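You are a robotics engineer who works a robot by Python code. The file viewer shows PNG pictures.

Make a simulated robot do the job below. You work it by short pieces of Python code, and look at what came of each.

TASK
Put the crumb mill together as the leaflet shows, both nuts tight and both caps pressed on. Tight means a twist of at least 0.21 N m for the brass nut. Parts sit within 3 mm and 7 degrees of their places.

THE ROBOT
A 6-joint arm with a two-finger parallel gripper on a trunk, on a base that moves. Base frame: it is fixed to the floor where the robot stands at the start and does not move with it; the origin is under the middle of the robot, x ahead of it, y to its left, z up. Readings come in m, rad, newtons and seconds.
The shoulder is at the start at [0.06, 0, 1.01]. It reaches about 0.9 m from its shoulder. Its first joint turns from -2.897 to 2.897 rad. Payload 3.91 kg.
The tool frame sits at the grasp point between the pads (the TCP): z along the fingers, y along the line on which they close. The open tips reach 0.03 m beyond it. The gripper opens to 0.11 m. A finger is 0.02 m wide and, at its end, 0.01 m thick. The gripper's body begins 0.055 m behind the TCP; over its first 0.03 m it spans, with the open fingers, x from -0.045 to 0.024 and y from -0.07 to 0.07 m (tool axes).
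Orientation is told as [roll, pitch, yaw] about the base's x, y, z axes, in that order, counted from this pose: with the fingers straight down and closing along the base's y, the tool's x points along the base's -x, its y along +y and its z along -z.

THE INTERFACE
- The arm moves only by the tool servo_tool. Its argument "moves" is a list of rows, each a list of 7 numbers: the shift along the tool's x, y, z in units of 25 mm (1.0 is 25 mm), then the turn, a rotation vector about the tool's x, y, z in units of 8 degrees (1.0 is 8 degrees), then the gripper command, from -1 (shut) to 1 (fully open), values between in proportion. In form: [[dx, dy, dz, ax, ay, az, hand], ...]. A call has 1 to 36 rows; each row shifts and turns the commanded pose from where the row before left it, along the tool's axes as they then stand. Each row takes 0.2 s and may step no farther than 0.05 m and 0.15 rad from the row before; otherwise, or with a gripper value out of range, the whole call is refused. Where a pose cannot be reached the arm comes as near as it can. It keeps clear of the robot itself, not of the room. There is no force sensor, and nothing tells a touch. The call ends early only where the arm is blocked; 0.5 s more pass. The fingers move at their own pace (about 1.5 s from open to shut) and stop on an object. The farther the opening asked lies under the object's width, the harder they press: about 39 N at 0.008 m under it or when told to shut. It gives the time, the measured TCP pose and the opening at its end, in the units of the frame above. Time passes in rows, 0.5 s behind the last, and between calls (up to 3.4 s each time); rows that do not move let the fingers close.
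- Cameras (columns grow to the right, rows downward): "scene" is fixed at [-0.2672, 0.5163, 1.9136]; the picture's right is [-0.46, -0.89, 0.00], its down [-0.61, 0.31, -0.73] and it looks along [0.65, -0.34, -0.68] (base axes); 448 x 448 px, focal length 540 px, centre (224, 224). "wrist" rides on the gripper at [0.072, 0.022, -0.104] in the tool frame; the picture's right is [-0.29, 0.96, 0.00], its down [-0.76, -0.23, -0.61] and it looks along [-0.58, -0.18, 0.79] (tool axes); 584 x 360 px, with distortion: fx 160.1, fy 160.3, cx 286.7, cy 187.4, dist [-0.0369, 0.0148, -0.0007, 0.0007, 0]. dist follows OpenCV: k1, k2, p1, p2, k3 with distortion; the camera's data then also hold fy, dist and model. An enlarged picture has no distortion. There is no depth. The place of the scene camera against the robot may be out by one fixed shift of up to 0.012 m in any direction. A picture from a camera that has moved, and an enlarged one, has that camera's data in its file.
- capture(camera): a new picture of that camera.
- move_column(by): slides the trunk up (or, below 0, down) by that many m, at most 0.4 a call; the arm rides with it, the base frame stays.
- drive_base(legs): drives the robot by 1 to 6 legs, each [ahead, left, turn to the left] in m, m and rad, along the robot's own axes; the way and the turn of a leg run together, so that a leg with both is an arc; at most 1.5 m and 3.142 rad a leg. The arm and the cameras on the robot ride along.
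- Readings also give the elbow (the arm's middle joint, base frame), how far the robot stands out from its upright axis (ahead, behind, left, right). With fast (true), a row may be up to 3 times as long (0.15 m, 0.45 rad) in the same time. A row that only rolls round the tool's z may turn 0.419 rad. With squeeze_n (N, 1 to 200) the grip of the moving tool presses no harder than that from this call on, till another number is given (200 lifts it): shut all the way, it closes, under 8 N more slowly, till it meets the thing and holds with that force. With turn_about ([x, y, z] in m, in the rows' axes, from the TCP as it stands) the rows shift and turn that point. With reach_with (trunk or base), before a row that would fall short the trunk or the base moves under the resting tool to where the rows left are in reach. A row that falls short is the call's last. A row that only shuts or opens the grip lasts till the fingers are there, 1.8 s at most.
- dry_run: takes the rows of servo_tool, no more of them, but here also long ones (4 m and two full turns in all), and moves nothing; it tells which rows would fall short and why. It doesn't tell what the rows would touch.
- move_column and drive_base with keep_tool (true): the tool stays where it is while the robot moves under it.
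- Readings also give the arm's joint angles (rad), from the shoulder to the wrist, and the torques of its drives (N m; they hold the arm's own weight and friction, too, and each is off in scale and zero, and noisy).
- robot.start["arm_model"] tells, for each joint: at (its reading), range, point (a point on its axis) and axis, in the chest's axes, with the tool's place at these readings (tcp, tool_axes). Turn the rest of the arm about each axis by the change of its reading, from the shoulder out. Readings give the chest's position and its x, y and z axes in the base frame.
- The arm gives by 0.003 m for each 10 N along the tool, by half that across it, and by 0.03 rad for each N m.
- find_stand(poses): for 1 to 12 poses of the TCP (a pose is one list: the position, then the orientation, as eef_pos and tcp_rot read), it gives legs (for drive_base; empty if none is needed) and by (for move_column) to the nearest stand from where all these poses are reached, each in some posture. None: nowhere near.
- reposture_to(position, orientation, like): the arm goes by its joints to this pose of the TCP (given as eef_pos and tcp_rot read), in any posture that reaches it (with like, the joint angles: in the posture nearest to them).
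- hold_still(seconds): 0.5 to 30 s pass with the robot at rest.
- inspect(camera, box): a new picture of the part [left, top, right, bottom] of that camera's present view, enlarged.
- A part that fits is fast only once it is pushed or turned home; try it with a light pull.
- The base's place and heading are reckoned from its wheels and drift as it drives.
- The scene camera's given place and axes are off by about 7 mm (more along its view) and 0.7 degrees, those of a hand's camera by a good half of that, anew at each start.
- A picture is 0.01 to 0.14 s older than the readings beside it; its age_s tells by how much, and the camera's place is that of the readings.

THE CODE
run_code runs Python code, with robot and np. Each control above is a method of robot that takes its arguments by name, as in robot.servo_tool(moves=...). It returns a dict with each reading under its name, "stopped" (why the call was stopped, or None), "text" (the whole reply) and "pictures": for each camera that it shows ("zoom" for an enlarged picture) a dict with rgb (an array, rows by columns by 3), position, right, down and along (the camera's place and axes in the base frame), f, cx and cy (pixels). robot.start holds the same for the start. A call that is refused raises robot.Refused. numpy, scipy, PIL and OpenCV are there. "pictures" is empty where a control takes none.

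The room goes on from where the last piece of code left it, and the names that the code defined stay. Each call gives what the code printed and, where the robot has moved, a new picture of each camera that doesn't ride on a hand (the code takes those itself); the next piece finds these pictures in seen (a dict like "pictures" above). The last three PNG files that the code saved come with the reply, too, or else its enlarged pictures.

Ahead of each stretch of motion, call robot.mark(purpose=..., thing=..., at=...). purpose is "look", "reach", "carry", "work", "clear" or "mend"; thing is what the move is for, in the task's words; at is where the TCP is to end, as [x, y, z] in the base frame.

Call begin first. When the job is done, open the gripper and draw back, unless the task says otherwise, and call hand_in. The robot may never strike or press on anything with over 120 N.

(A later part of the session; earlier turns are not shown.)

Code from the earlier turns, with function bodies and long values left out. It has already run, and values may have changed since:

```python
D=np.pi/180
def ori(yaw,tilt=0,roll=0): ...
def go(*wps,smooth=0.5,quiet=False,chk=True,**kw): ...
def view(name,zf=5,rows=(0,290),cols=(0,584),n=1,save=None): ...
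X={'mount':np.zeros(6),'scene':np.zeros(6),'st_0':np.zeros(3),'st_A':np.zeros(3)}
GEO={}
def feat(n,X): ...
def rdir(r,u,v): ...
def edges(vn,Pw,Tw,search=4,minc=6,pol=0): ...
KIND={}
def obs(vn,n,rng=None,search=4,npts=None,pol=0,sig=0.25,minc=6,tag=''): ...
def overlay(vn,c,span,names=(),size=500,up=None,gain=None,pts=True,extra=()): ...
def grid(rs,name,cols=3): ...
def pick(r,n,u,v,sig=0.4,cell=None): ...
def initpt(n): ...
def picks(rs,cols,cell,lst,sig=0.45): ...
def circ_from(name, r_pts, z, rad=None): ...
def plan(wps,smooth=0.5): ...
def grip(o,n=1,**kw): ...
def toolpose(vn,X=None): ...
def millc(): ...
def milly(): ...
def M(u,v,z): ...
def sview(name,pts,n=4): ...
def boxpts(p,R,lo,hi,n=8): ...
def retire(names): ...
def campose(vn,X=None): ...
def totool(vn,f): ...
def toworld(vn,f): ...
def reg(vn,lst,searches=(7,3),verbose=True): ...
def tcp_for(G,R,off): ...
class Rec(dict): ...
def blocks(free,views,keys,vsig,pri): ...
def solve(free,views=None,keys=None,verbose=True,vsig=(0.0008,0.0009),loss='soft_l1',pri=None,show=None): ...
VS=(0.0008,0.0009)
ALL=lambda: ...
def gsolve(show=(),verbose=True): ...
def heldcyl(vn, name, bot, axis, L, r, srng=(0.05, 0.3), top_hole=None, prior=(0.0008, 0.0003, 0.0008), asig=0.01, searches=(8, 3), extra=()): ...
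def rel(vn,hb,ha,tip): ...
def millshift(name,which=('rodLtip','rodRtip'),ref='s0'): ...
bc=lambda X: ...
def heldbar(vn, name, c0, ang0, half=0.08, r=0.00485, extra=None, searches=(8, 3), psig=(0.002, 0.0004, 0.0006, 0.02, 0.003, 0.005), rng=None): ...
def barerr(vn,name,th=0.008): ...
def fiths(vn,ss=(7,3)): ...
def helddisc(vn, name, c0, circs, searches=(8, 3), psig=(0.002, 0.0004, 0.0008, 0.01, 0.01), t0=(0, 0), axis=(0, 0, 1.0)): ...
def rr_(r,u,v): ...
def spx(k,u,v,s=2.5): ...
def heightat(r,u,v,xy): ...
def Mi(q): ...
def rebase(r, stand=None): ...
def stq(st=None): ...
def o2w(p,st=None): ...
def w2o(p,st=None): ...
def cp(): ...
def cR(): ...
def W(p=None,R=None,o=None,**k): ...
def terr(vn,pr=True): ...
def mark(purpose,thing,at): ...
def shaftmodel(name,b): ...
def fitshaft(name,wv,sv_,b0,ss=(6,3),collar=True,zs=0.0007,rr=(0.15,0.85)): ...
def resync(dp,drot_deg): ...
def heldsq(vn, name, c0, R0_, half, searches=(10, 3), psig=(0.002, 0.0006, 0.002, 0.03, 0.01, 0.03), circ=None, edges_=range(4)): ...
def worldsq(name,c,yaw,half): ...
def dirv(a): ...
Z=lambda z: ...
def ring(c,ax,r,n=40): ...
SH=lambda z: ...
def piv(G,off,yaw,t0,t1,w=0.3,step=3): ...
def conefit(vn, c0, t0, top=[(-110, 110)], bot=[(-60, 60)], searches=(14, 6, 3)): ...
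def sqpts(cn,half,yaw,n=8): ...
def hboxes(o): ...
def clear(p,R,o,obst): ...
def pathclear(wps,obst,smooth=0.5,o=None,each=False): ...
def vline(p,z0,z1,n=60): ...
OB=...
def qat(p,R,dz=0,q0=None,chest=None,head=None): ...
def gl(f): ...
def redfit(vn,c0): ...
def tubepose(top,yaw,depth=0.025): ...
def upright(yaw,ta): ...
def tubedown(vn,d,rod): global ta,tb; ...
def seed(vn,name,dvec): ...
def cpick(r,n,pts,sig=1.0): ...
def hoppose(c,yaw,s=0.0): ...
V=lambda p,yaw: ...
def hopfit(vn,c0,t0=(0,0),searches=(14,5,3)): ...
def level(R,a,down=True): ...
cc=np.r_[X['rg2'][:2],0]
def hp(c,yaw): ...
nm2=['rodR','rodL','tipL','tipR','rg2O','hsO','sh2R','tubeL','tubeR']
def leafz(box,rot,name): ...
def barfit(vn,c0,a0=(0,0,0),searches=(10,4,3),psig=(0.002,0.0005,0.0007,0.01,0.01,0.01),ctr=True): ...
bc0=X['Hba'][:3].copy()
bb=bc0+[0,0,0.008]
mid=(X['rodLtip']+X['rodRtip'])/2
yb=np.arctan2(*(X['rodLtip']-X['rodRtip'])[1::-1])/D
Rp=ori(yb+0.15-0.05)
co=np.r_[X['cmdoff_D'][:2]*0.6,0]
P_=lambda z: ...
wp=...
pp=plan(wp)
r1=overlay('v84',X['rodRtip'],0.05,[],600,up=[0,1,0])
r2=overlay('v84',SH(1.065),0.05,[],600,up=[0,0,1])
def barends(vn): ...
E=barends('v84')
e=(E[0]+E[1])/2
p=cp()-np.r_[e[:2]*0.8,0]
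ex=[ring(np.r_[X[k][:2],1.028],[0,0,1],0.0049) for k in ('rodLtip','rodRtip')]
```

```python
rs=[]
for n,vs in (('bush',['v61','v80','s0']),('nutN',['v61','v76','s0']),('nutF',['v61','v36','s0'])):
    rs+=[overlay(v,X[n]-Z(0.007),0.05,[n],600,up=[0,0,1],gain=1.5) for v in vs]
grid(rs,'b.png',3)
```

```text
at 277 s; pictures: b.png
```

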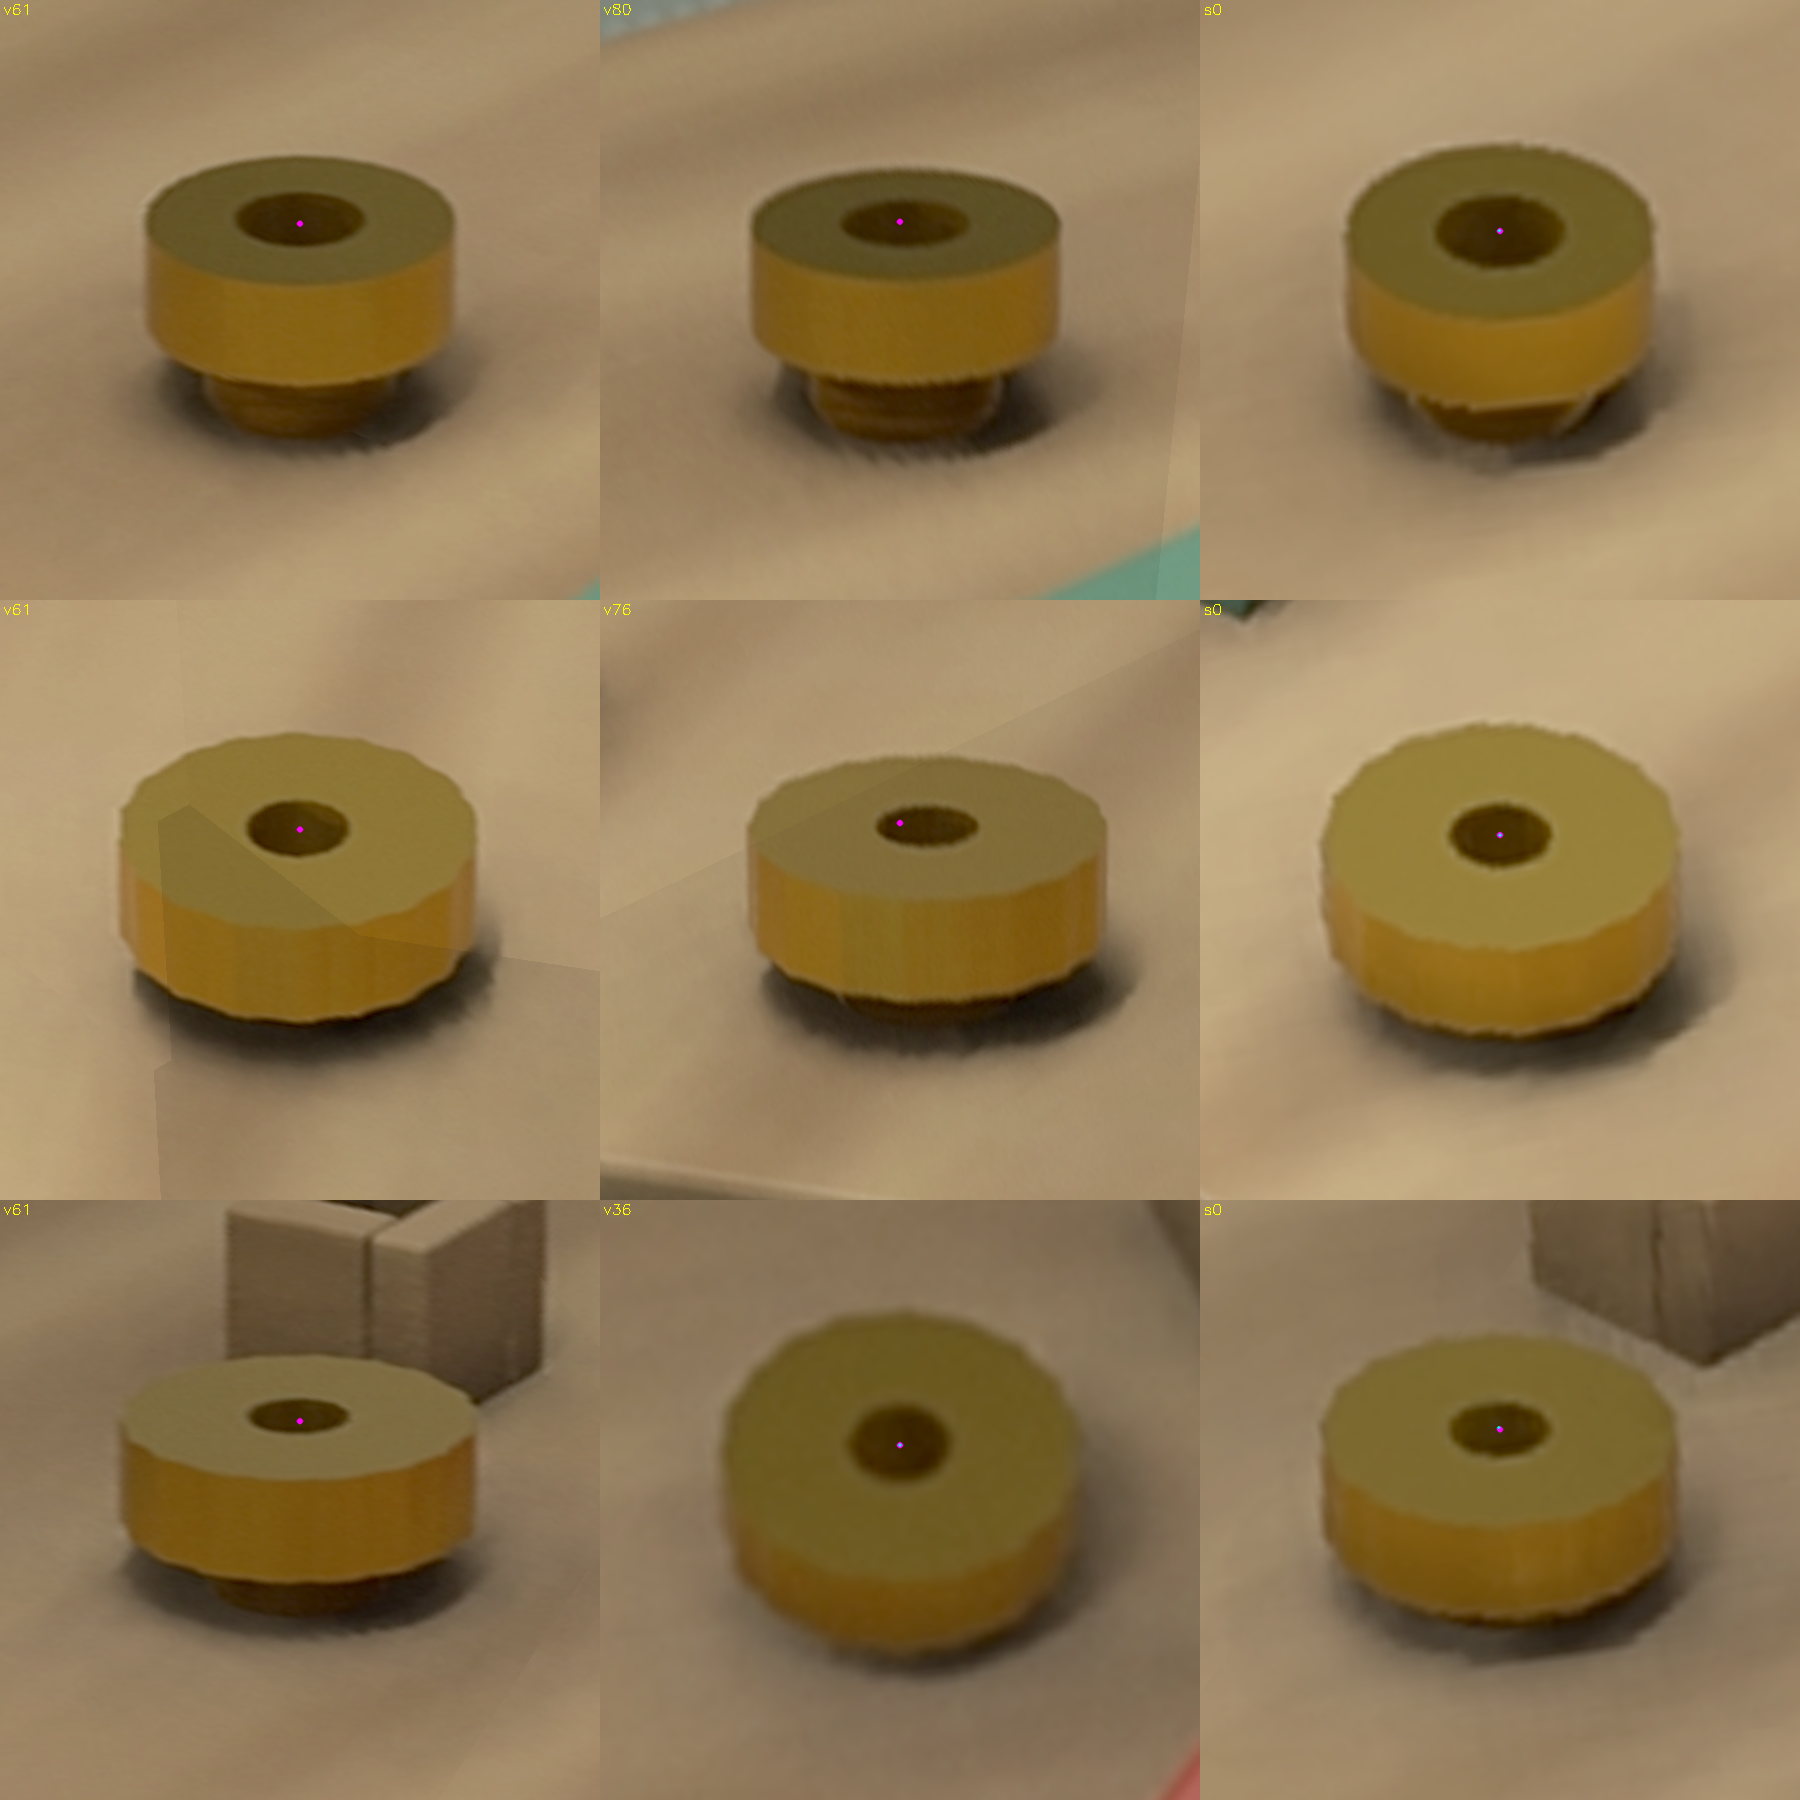

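```python
mark('clear','top bar',cp()+Z(0.07))
grip(0.040)
pg=np.r_[X['bush'][:2],0.8885];Rg=ori(8);p0=cp()
wp=[W(p0+Z(0.068),v=0.15),W(np.array([0.66,-0.13,1.115]),ori(72),0.042,v=0.22,w=0.8),W(pg+Z(0.08)+[-0.025,0.03,0],Rg,v=0.25,w=0.8),W(pg+Z(0.02),v=0.12)]
pathclear(wp,OB)
mark('reach','brass bushing',pg)
go(*wp)
view('v86',save='a.png');sview('s86',[SH(0.96),SH(1.03),X['rodLtip']-Z(0.02),X['rodRtip']-Z(0.02)])
KIND['bushH']='circ';GEO['bushH']=lambda X:np.r_[X['bush'],0.0055];KIND['bushO']='circ';GEO['bushO']=lambda X:np.r_[X['bush']-[0,0,0.0003],0.013]
ex=[ring(cc+Z(0.942),[0,0,1],0.037),ring(cc+Z(1.0023),[0,0,1],0.06)]+[ring(np.r_[X[k][:2],1.028],[0,0,1],0.0049) for k in ('rodLtip','rodRtip')]
grid([overlay('v86',X['bush'],0.05,['bushH','bushO'],850,up=[1,0,0],gain=1.3),overlay('s86',SH(1.0),0.2,[],850,up=[0,0,1],extra=ex)],'b.png',2)
```

```text
#114 t 277.8  cmd [ 0.5576 -0.0146  1.0543] err mm [ 0.2 -1.5 -0.9] deg [-0.02  0.17 -0.03] open 0.0397 
   q [-0.997, 0.67, 0.0, 1.255, 0.002, 1.216, -0.728] tq [0.37, -18.77, 0.4, -6.92, -0.24, 0.1, -0.13] chest [0.2187, -0.4393, 1.0981]
{'rodL': (np.float64(67.6), 'fR', 0), 'rodR': (np.float64(45.6), 'fL', 5), 'shaft': (np.float64(14.3), 'fR', 0), 'pin': (np.float64(14.9), 'fL', 3), 'tR': (np.float64(66.1), 'fL', 0), 'tL': (np.float64(63.9), 'fR', 0), 'hop': (np.float64(38.0), 'fL', 0)}
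rows 19 ik err 0.0 max dq 0.11 qmin [-1.    0.55  0.    0.66  0.    1.23 -0.73] qmax [-0.08  1.23  0.    1.26  0.    1.37 -0.02]
Traceback (most recent call last):
  File "code156", line 8, in <module>
    go(*wp)
    ~~^^^^^
  File "code12", line 54, in go
    return runpath(path,quiet,**kw)
  File "code12", line 40, in runpath
    r=robot.servo_tool(moves=torows(seg),**kw)
Refused: row 10 steps farther than a row can; nothing moved
at 278 s; pictures: scene
```

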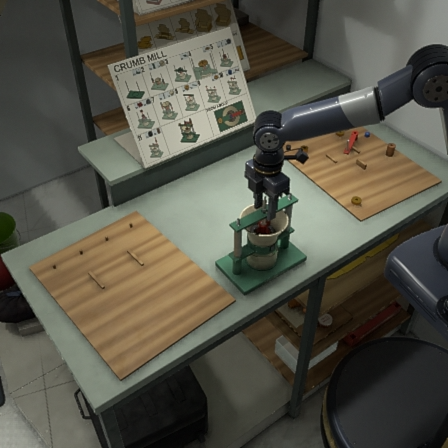

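```python
wp=[W(p0+Z(0.068),v=0.15),W(np.array([0.66,-0.13,1.115]),ori(72),0.042,v=0.22,w=0.7),W(pg+Z(0.08)+[-0.025,0.03,0],Rg,v=0.24,w=0.7),W(pg+Z(0.02),v=0.12)]
go(*wp)
view('v86',save='a.png');sview('s86',[SH(0.96),SH(1.03),X['rodLtip']-Z(0.02),X['rodRtip']-Z(0.02)])
KIND['bushH']='circ';GEO['bushH']=lambda X:np.r_[X['bush'],0.0055];KIND['bushO']='circ';GEO['bushO']=lambda X:np.r_[X['bush']-[0,0,0.0003],0.013]
ex=[ring(cc+Z(0.942),[0,0,1],0.037),ring(cc+Z(1.0023),[0,0,1],0.06)]+[ring(np.r_[X[k][:2],1.028],[0,0,1],0.0049) for k in ('rodLtip','rodRtip')]
grid([overlay('v86',X['bush'],0.05,['bushH','bushO'],850,up=[1,0,0],gain=1.3),overlay('s86',SH(1.0),0.2,[],850,up=[0,0,1],extra=ex)],'b.png',2)
```

```text
rows 20 ik err 0.0 max dq 0.1 qmin [-1.    0.55  0.    0.66  0.    1.23 -0.73] qmax [-0.08  1.23  0.    1.26  0.    1.37 -0.02]
#115 t 282.3  cmd [ 0.9193 -0.3918  0.9085] err mm [ 0.2 -1.6 -0.1] deg [-0.28 -0.03  0.06] open 0.0416 
   q [-0.082, 1.227, 0.0, 0.672, -0.005, 1.241, -0.047] tq [0.34, -26.1, 0.65, -7.1, -0.27, -0.01, -0.2] chest [0.2204, -0.4386, 1.0997]
at 282 s; pictures: scene, a.png, b.png
```

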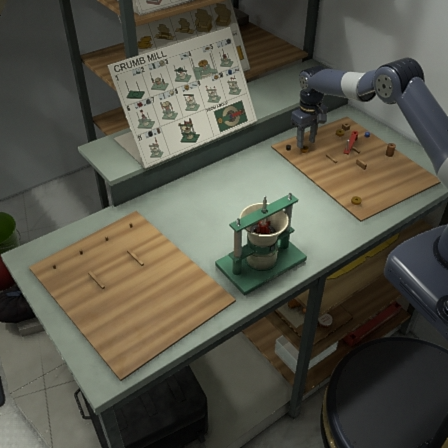

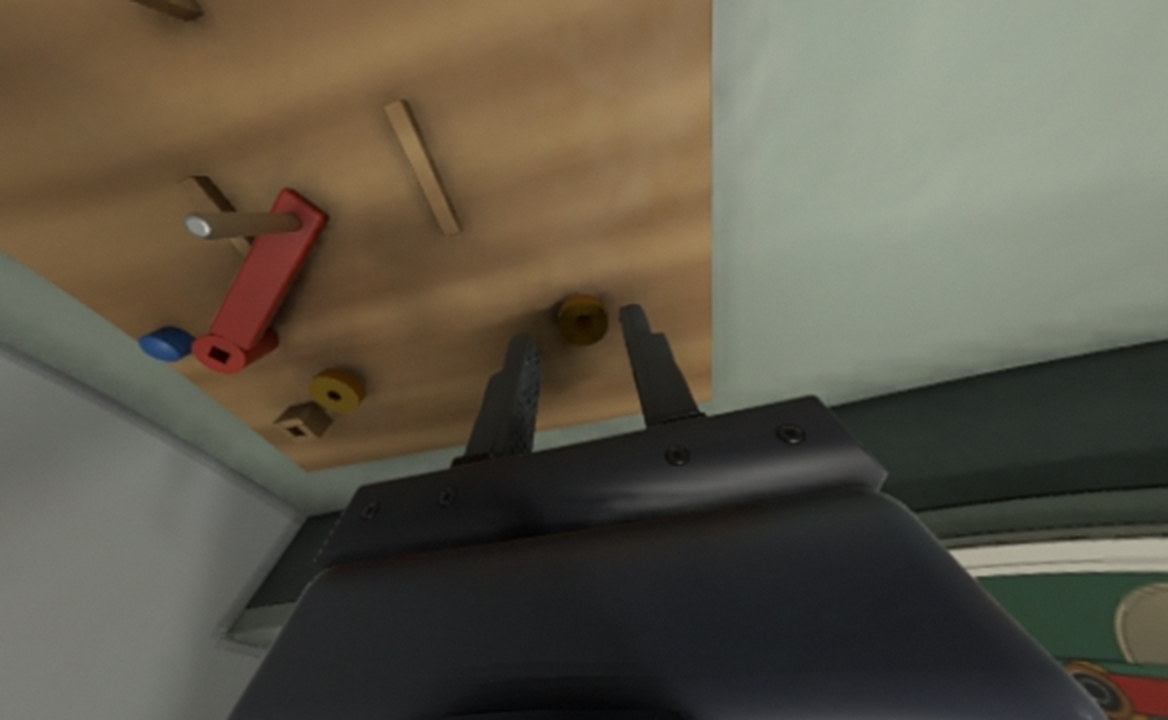

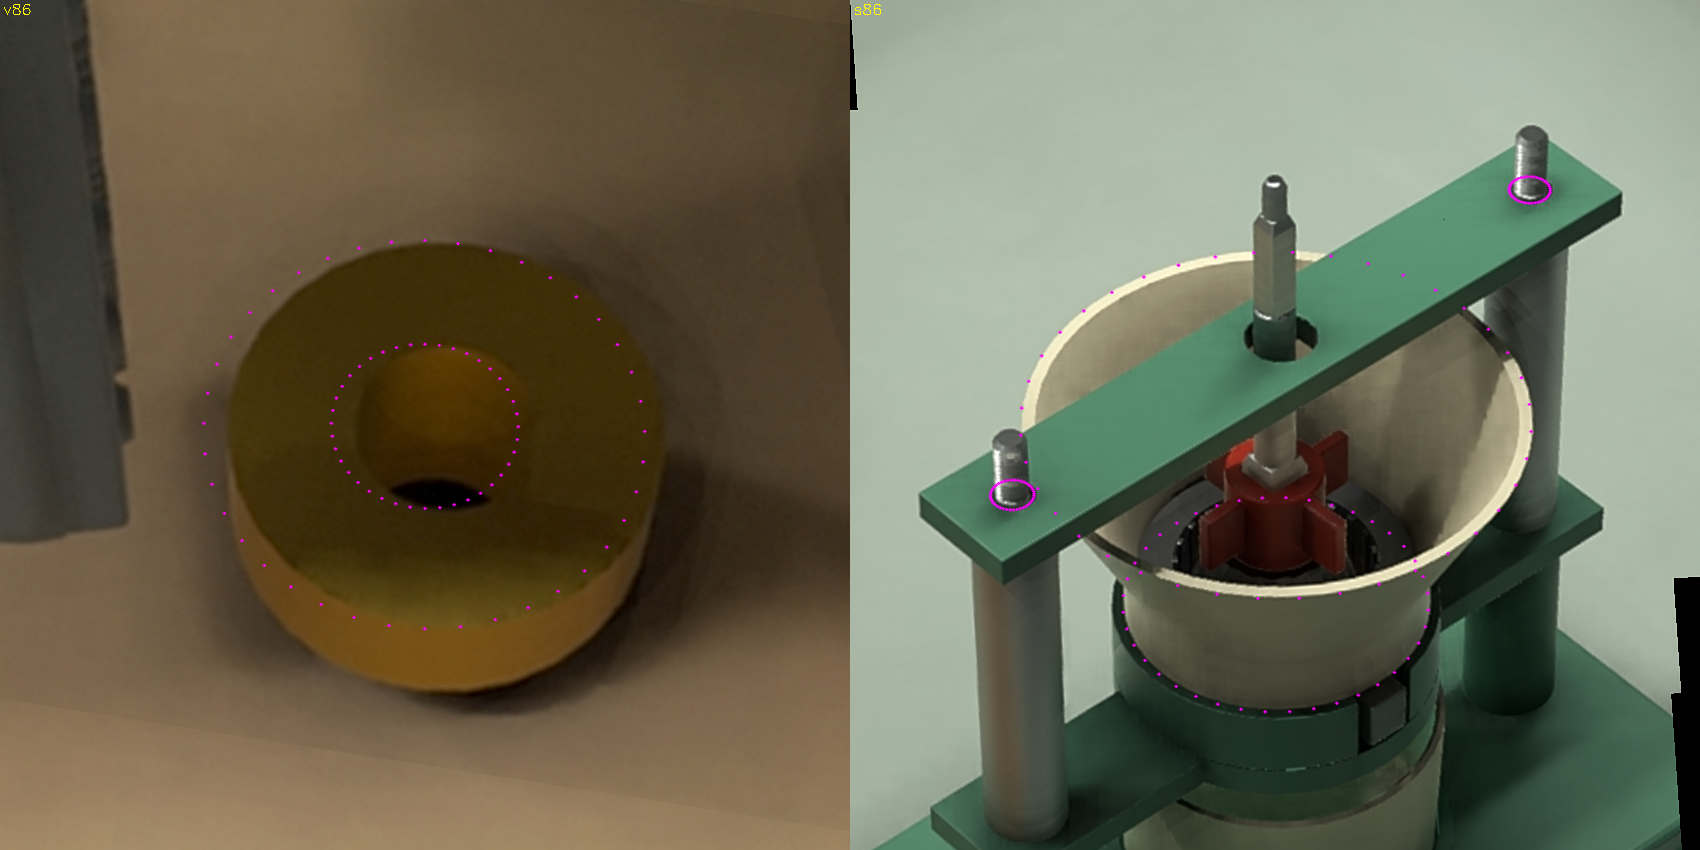

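```python
r1=overlay('v86',X['bush'],0.05,[],850,up=[1,0,0]);seed('v86','bush',rdir(r1,446,426));pick(r1,'bush',446,426,0.6)
reg('v86',[('bushO',(-100,100),dict(npts=16,sig=0.5,minc=3))],searches=(3,3));print(totool('v86',X['bush']))
e=terr('v86',False)
go(W(pg-e*[0.8,0.8,0.0],ori(8,0,0.2),0.036,v=0.05),smooth=0.3)
grip(0.018,squeeze_n=25)
mark('carry','brass bushing',np.r_[X['hs'][:2],1.06])
go(W(cp()+Z(0.04),v=0.1),smooth=0.3)
view('v87');campose('hv87')
BC={'O':(-0.0003,0.013,[(110,250)]),'H':(0,0.0055,[(0,360)]),'L':(-0.009,0.013,[(-60,60)])}
c0=np.array([0,0,0.8880-0.8655])
helddisc('v87','Hbu',c0,{k:BC[k] for k in 'OL'},searches=(10,4,3),psig=(0.002,0.0004,0.0006,0.005,0.005))
grid([overlay('hv87',c0,0.05,['HbuO','HbuL'],850,up=[-1,0,0],gain=1.5,extra=[ring(X['Hbu'][:3],[0,0,1],0.0055)])],'b.png',1)
```

```text
vw_v86 [-0.18  1.35  0.35  0.15 -0.35 -0.27] +- [0.29 0.15 0.42 0.78 0.89 0.87]
cost 5.8 n 34 bad: {}
vw_v86 [-0.18  1.35  0.35  0.15 -0.35 -0.27] +- [0.29 0.15 0.42 0.78 0.89 0.87]
cost 5.8 n 34 bad: {}
v86 tool [ 0.9258 -0.3802  0.908 ] -cmd mm [-0.71 -2.48 -0.53] deg [-0.3   0.03  0.12]
[-0.0011  0.0026  0.0424]
rows 4 ik err 0.0 max dq 0.01 qmin [-0.08  1.23  0.    0.67  0.    1.21 -0.05] qmax [-0.08  1.26  0.    0.67  0.    1.24 -0.05]
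#116 t 283.5  cmd [ 0.9199 -0.3898  0.8885] err mm [-0.9 -3.1 -0.5] deg [-0.08 -0.07  0.12] open 0.0357 
   q [-0.08, 1.257, 0.0, 0.674, 0.002, 1.208, -0.051] tq [-0.35, -24.94, 0.61, -7.31, -0.23, 0.12, -0.12] chest [0.2204, -0.4386, 1.0997]
#117 t 284.6  cmd [ 0.9199 -0.3898  0.8885] err mm [-0.7 -3.  -0.5] deg [-0.21  0.03  0.12] open 0.025 
   q [-0.082, 1.26, 0.0, 0.667, 0.0, 1.215, -0.049] tq [0.32, -26.28, 0.51, -6.56, -0.23, 0.17, -0.12] chest [0.2205, -0.4386, 1.0997]
rows 4 ik err 0.0 max dq 0.02 qmin [-0.08  1.2   0.    0.66  0.    1.22 -0.05] qmax [-0.08  1.25  0.    0.67  0.    1.28 -0.05]
#118 t 285.6  cmd [ 0.9199 -0.3898  0.9285] err mm [ 0.9 -3.  -2.8] deg [-0.21  0.03  0.12] open 0.025 
   q [-0.082, 1.203, 0.0, 0.658, 0.0, 1.281, -0.049] tq [0.57, -25.54, 0.28, -7.56, -0.17, 0.11, -0.18] chest [0.2204, -0.4386, 1.0997]
Hbu [-0.64 -0.1  22.73 -1.14  0.72] +- [0.15 0.07 0.25 5.04 5.  ]
cost 11.8 n 36 bad: {('hv87', 'HbuO0'): 1.8}
at 286 s; pictures: scene, b.png
```

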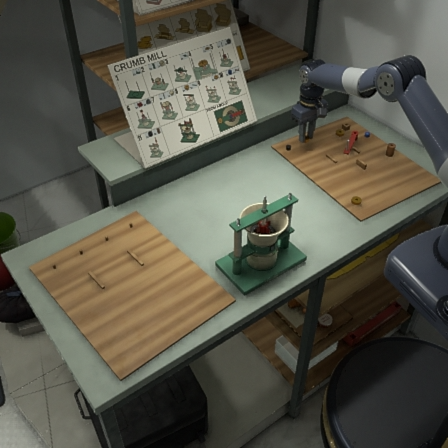

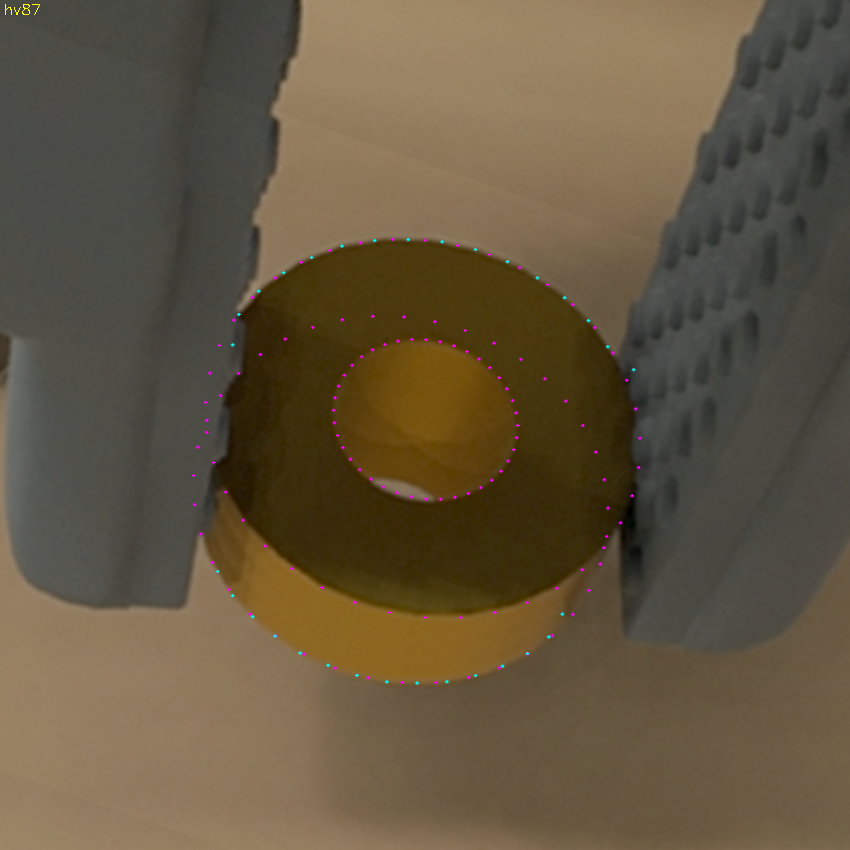

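```python
bu=X['Hbu'][:3]+[0,0,0.0175];Rp=ori(55)
co=np.array([-0.0002,-0.0012,0]);pt=tcp_for(SH(1.0825),Rp,bu)-co
wp=[W(np.array([0.84,-0.30,1.04]),ori(18),v=0.22),W(np.array([0.64,-0.09,1.14]),ori(46),v=0.24),W(pt+Z(0.014),Rp,v=0.18),W(pt,v=0.05)]
pathclear(wp,OB);go(*wp)
view('v88',save='a.png');sview('s88',[SH(1.06)])
X['barM']=np.r_[mid[:2]+[0.0003,-0.0007],1.0283];KIND['barMH']='circ';GEO['barMH']=lambda X:np.r_[X['barM'],0.0085]
grid([overlay('v88',X['rodRtip'],0.04,['tipR'],600,up=[1,0,0],gain=1.2),overlay('v88',X['rodLtip'],0.04,['tipL'],600,up=[0,0,1],gain=1.2),overlay('v88',SH(1.045),0.05,['barMH','sh2R'],600,up=[0,0,1],gain=1.4)],'b.png',3)
```

```text
{'rodL': (np.float64(73.4), 'fL', 17), 'rodR': (np.float64(71.7), 'fL', 12), 'shaft': (np.float64(24.9), 'fR', 17), 'pin': (np.float64(18.0), 'fR', 17), 'tR': (np.float64(91.2), 'fR', 17), 'tL': (np.float64(89.9), 'fL', 17), 'hop': (np.float64(97.3), 'fL', 17)}
rows 18 ik err 0.0 max dq 0.09 qmin [-1.    0.56  0.    0.69  0.    1.26 -0.08] qmax [-0.09  1.18  0.    1.2   0.    1.42  0.05]
#119 t 289.5  cmd [ 0.5582 -0.0148  1.1227] err mm [ 0.4 -0.1 -1.5] deg [-0.16 -0.02 -0.3 ] open 0.025 
   q [-0.995, 0.604, 0.0, 1.147, -0.002, 1.389, 0.052] tq [0.76, -18.04, 0.49, -7.59, -0.14, -0.01, -0.15] chest [0.2182, -0.4383, 1.0979]
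at 290 s; pictures: scene, a.png, b.png
```

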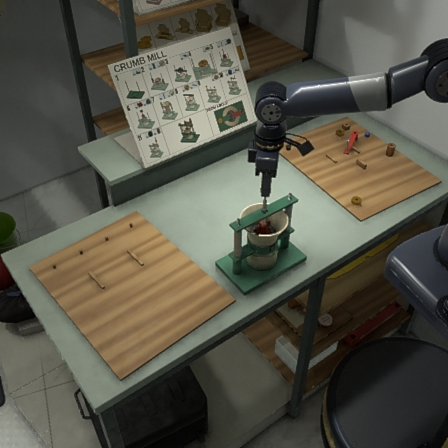

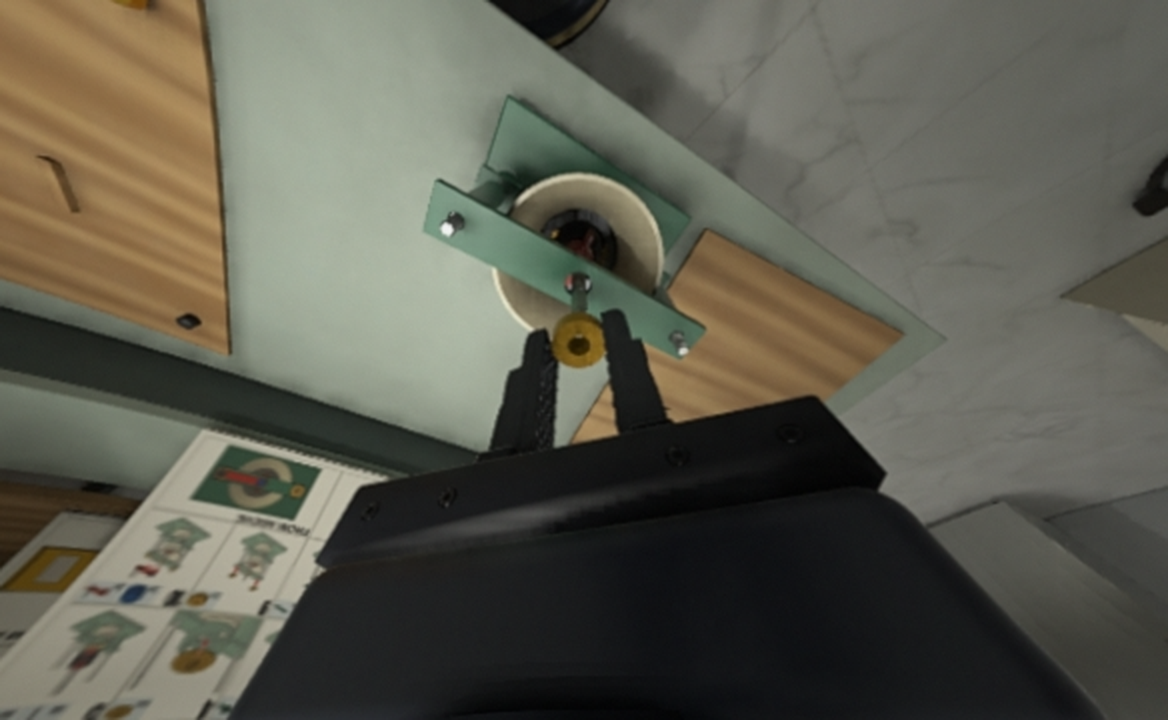

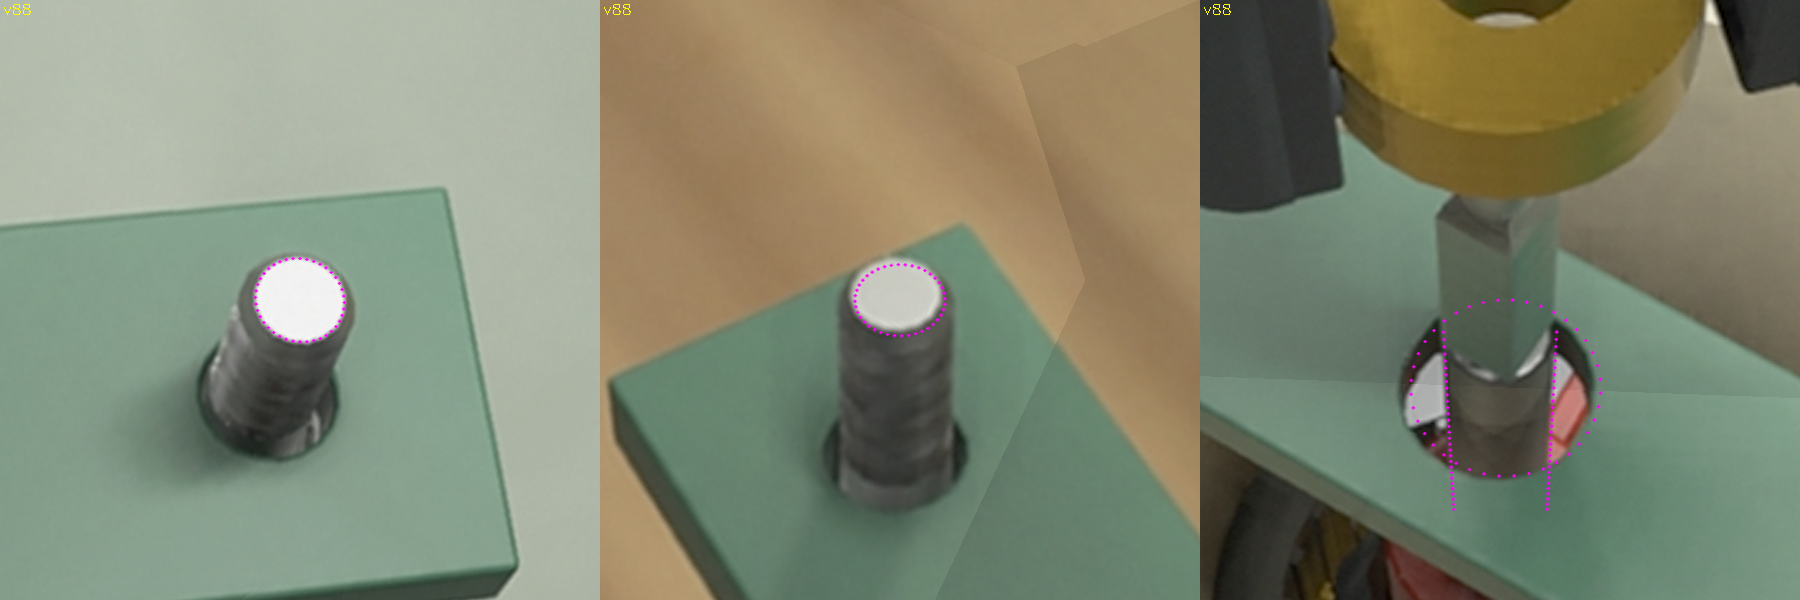

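```python
TIPS=[('tipL',None,dict(npts=16,sig=0.4)),('tipR',None,dict(npts=16,sig=0.4))]
reg('v88',TIPS,searches=(5,3))
for s in (7,3):
    obs('v88','barMH',(130,200),search=s,npts=10,sig=0.5,tag='a');obs('v88','barMH',(270,340),search=s,npts=10,sig=0.5,tag='b');obs('v88','barMH',(215,255),search=s,npts=6,sig=0.8,tag='c',minc=3)
    obs('s86','barMH',(60,120),search=s,npts=8,sig=0.5,tag='a');obs('s86','barMH',(190,280),search=s,npts=8,sig=0.5,tag='b')
    solve(['barM'],pri={'z':lambda X:np.r_[(X['barM'][2]-1.0283)/0.0004]},verbose=s==3)
print('shaft at bar',SH(1.028),'mid',mid)
d,a=rel('v88',bu,np.array([0,0,-1.]),SH(1.0763))
grid([overlay('v88',SH(1.035),0.04,['barMH','sh2R'],700,up=[0,0,1],gain=1.4),overlay('s86',SH(1.035),0.04,['barMH','sh2R'],700,up=[0,0,1],gain=1.4)],'b.png',2)
```

```text
vw_v88 [ 0.27 -0.05 -0.54 -0.26  0.26  0.  ] +- [0.17 0.18 0.13 0.77 0.86 0.49]
cost 3.6 n 47 bad: {}
v88 tool [ 0.559  -0.0089  1.1208] -cmd mm [ 0.55 -1.34 -1.97] deg [-0.12 -0.1  -0.38]
barM [ 557.68   -9.07 1028.13] +- [0.07 0.06 0.13]
cost 28.1 n 43 bad: {('v88', 'barMHa'): 1.9, ('v88', 'barMHb'): 2.9}
shaft at bar [ 0.5588 -0.0082  1.028 ] mid [ 0.558  -0.0086  1.0454]
bottom-tip mm [ 0.8  -0.24  4.23] axis tilt deg [-0.1   0.12]
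at 290 s; pictures: b.png
```

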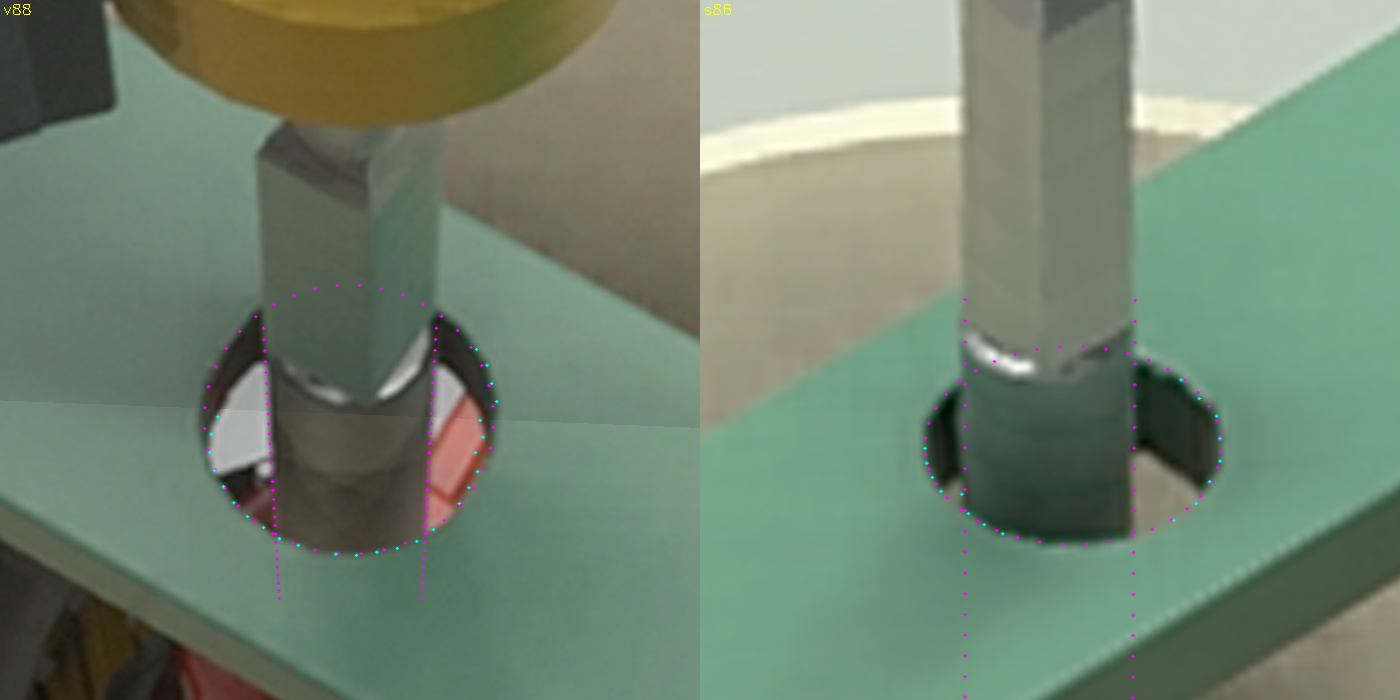

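```python
p=cp()+np.r_[d[:2]+[-0.0001,-0.0001],0];zb=1.0763-d[2]
go(W(p-Z(0.002),T=0.3),W(p+Z(1.044-zb),v=0.05),W(p+Z(1.035-zb),v=0.025),W(p+[-0.0006,-0.0005,1.030-zb],v=0.018),W(p+[-0.0005,-0.0004,1.0202-zb],v=0.02),smooth=0.3)
view('v89',save='a.png');sview('s89',[SH(1.04),X['rodLtip']-Z(0.02),X['rodRtip']-Z(0.02)])
reg('v89',TIPS,searches=(8,3))
bu0=X['Hbu'].copy();helddisc('v89','Hbu',bu0[:3],{k:BC[k] for k in 'L'},searches=(6,3),psig=(0.0005,0.0004,0.002,0.005,0.005))
print('flange top',toworld('v89',X['Hbu'][:3]))
ex=[ring(np.r_[X['barM'][:2],1.0283],[0,0,1],0.013),ring(np.r_[X['barM'][:2],1.0376],[0,0,1],0.013)]
grid([overlay('v89',SH(1.04),0.05,[],700,up=[0,0,1],gain=1.4,extra=ex),overlay('s89',SH(1.035),0.05,[],700,up=[0,0,1],gain=1.4,extra=ex)],'b.png',2)
```

```text
rows 13 ik err 0.0 max dq 0.02 qmin [-1.    0.6   0.    1.14  0.    1.24  0.05] qmax [-0.99  0.66  0.    1.24  0.    1.4   0.05]
#120 t 292.6  cmd [ 0.5568 -0.015   1.0624] err mm [ 1.8 -1.5 -2.1] deg [-0.16 -0.02 -0.3 ] open 0.0238 
   q [-0.998, 0.658, 0.0, 1.25, -0.002, 1.232, 0.056] tq [0.5, -19.15, 0.38, -7.2, -0.15, 0.03, -0.2] chest [0.2181, -0.4383, 1.0978]
vw_v89 [ 0.49  0.11 -0.44 -0.68  0.25  0.67] +- [0.14 0.16 0.13 0.88 0.86 0.68]
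cost 11.1 n 37 bad: {('v89', 'tipL'): 2.5}
v89 tool [ 0.5571 -0.0092  1.0603] -cmd mm [ 0.04 -1.43 -2.14] deg [-0.13 -0.1  -0.33]
Hbu [-1.12 -0.12 21.43 -0.64  0.18] +- [0.51 0.18 1.1  5.04 4.97]
cost 1.9 n 18 bad: {}
flange top [ 0.5578 -0.0084  1.0388]
at 293 s; pictures: scene, a.png, b.png
```

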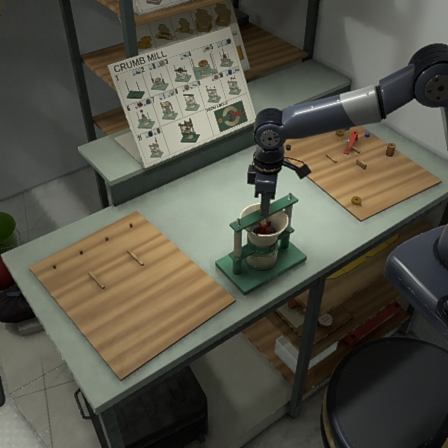

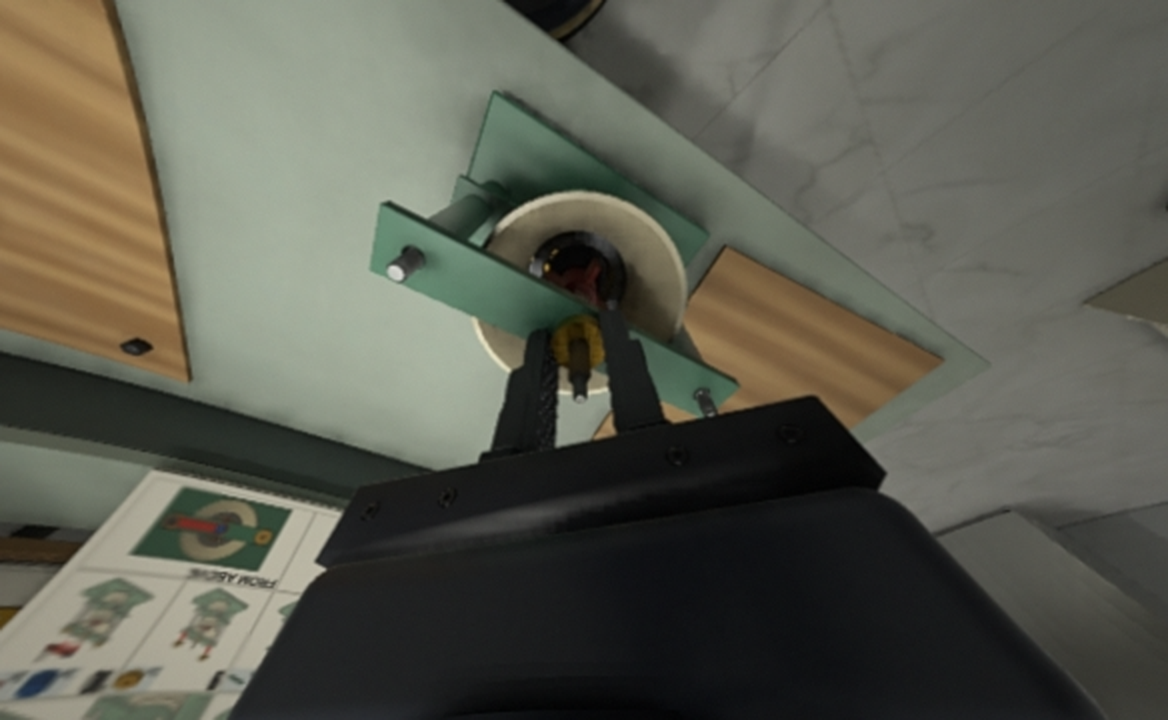

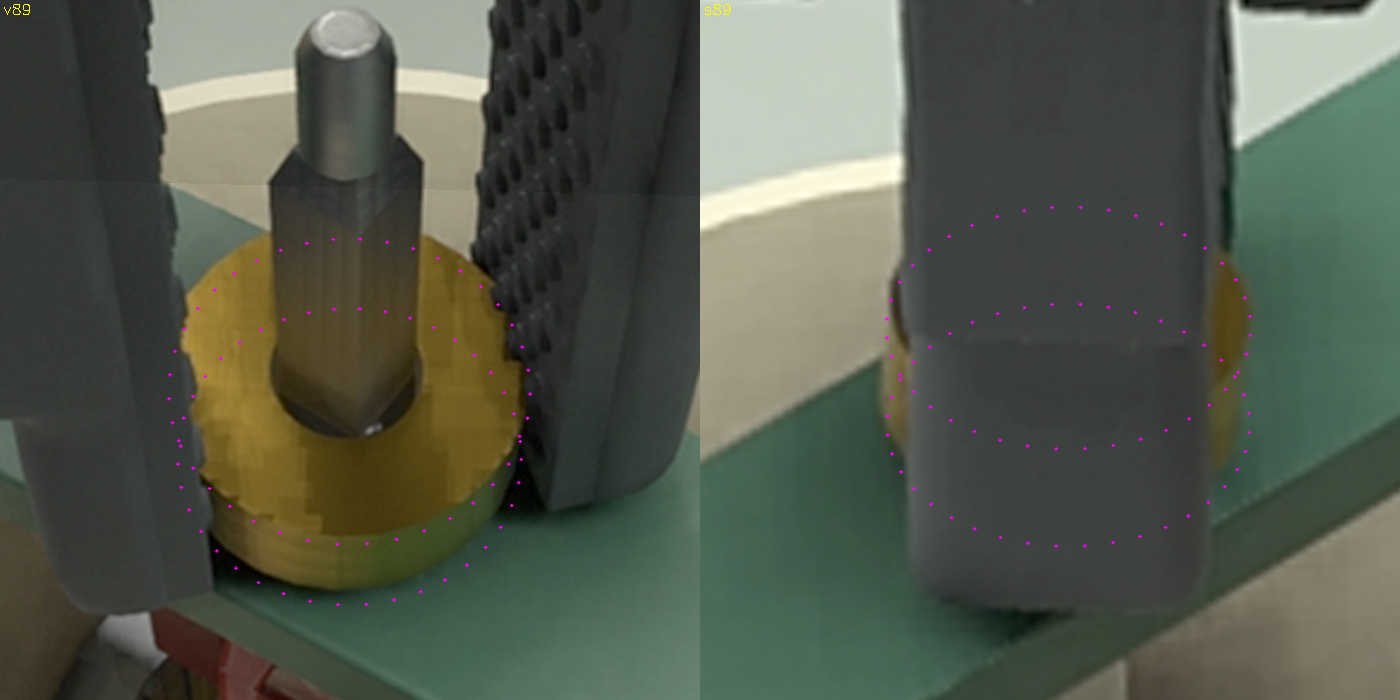

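```python
mark('clear','brass bushing',cp()+Z(0.06))
grip(0.038)
view('v90');sview('s90',[SH(1.04),X['rodLtip']-Z(0.02),X['rodRtip']-Z(0.02)])
reg('v90',TIPS[1:]+[('tubeR',(0.5,0.9),dict(sig=0.6))],searches=(8,3))
grid([overlay('v90',SH(1.04),0.05,[],850,up=[0,0,1],gain=1.4,extra=ex),overlay('s90',SH(1.035),0.05,[],850,up=[0,0,1],gain=1.4,extra=ex)],'b.png',2)
```

```text
#121 t 293.2  cmd [ 0.5568 -0.015   1.0624] err mm [ 1.7 -1.3 -2. ] deg [-0.27 -0.08 -0.3 ] open 0.0382 
   q [-0.998, 0.66, 0.0, 1.246, -0.002, 1.236, 0.056] tq [0.51, -18.63, 0.6, -7.31, -0.23, 0.09, -0.15] chest [0.2181, -0.4383, 1.0979]
vw_v90 [ 0.1   0.14  0.2  -0.18 -0.18  0.32] +- [0.28 0.15 0.41 0.72 0.76 0.88]
cost 3.3 n 42 bad: {}
v90 tool [ 0.5566 -0.0089  1.0611] -cmd mm [-0.39 -1.09 -1.3 ] deg [-0.21 -0.07 -0.36]
at 293 s; pictures: scene, b.png
```

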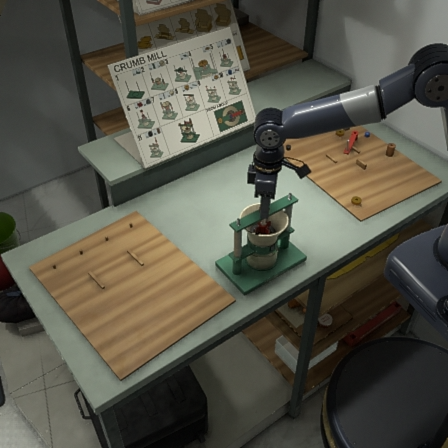

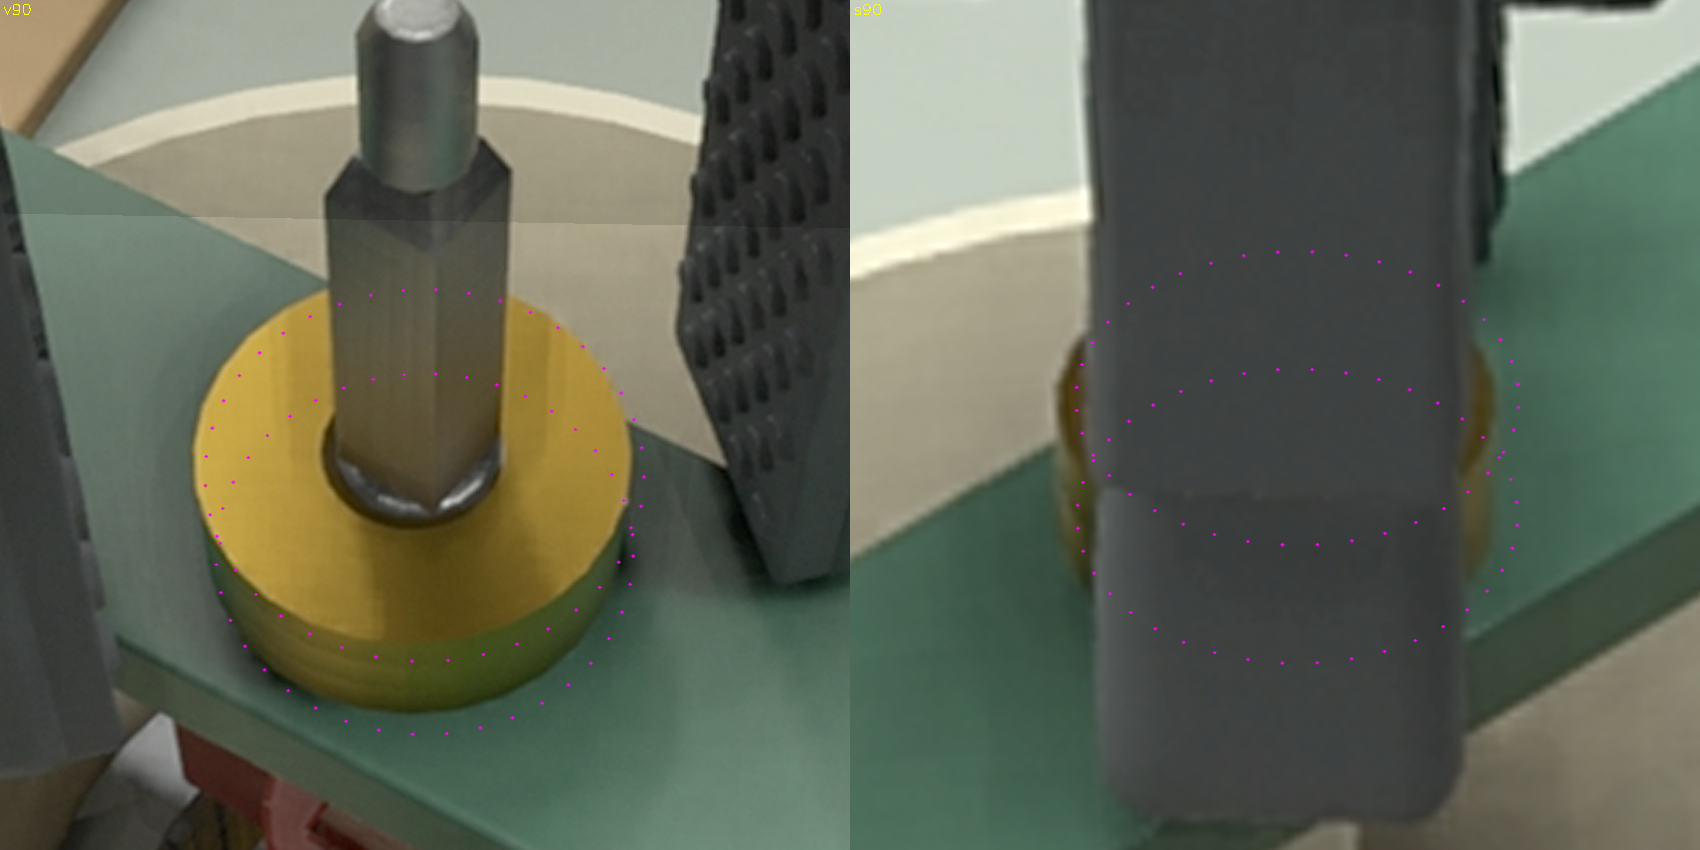

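```python
for i in range(3):
    r=robot.capture(camera='scene');print({k:r[k] for k in r if k in('joint torques','time','eef_pos','tcp_rot')})
pg=np.r_[X['nutN'][:2],0.8833];Rg=ori(115);p0=cp()
OB['bar']=(np.r_[[M(u,v,1.024) for u in(-0.011,0,0.011) for v in np.linspace(-0.092,0.092,47)]],0.004)
wp=[W(p0+Z(0.062),v=0.15),W(np.array([0.59,-0.15,1.115]),ori(78),0.046,v=0.2,w=0.7),W(pg+Z(0.08)+[-0.005,0.03,0],Rg,v=0.2,w=0.7),W(pg+Z(0.02),v=0.12)]
pathclear(wp,OB)
mark('reach','brass nut',pg)
go(*wp)
view('v91',save='a.png');sview('s91',[SH(1.04),X['rodLtip']-Z(0.02),X['rodRtip']-Z(0.02)])
for n in ('nutN','nutF'):
    KIND[n+'H']='circ';GEO[n+'H']=(lambda n:lambda X:np.r_[X[n],0.0043])(n);KIND[n+'O']='circ';GEO[n+'O']=(lambda n:lambda X:np.r_[X[n],0.0148])(n)
ex=[ring(np.r_[SH(1.03)[:2],1.0283],[0,0,1],0.013),ring(np.r_[SH(1.03)[:2],1.0379],[0,0,1],0.013)]
grid([overlay('v91',X['nutN'],0.05,['nutNH','nutNO'],850,up=[0,0,1],gain=1.3),overlay('s91',SH(1.04),0.06,[],850,up=[0,0,1],extra=ex)],'b.png',2)
```

```text
{}
{}
{}
{'rodL': (np.float64(49.6), 'fL', 0), 'rodR': (np.float64(42.8), 'fL', 5), 'shaft': (np.float64(12.3), 'fR', 0), 'pin': (np.float64(14.2), 'fL', 2), 'tR': (np.float64(51.0), 'fR', 0), 'tL': (np.float64(49.7), 'fL', 0), 'hop': (np.float64(44.3), 'fL', 0), 'bar': (np.float64(10.2), 'fL', 0)}
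rows 18 ik err 0.0 max dq 0.18 qmin [-1.    0.36  0.    1.19  0.    0.58 -1.84] qmax [-0.16  0.65  0.    1.91  0.    1.36  0.05]
#122 t 297.8  cmd [ 0.6311 -0.3841  0.9033] err mm [-0.6 -1.3 -1.3] deg [ 0.    0.   -0.31] open 0.0465 
   q [-0.161, 0.656, 0.0, 1.911, 0.0, 0.572, -1.831] tq [-0.22, -14.78, 0.19, -3.32, -0.28, -0.02, -0.19] chest [0.2186, -0.44, 1.0994]
at 298 s; pictures: scene, a.png, b.png
```

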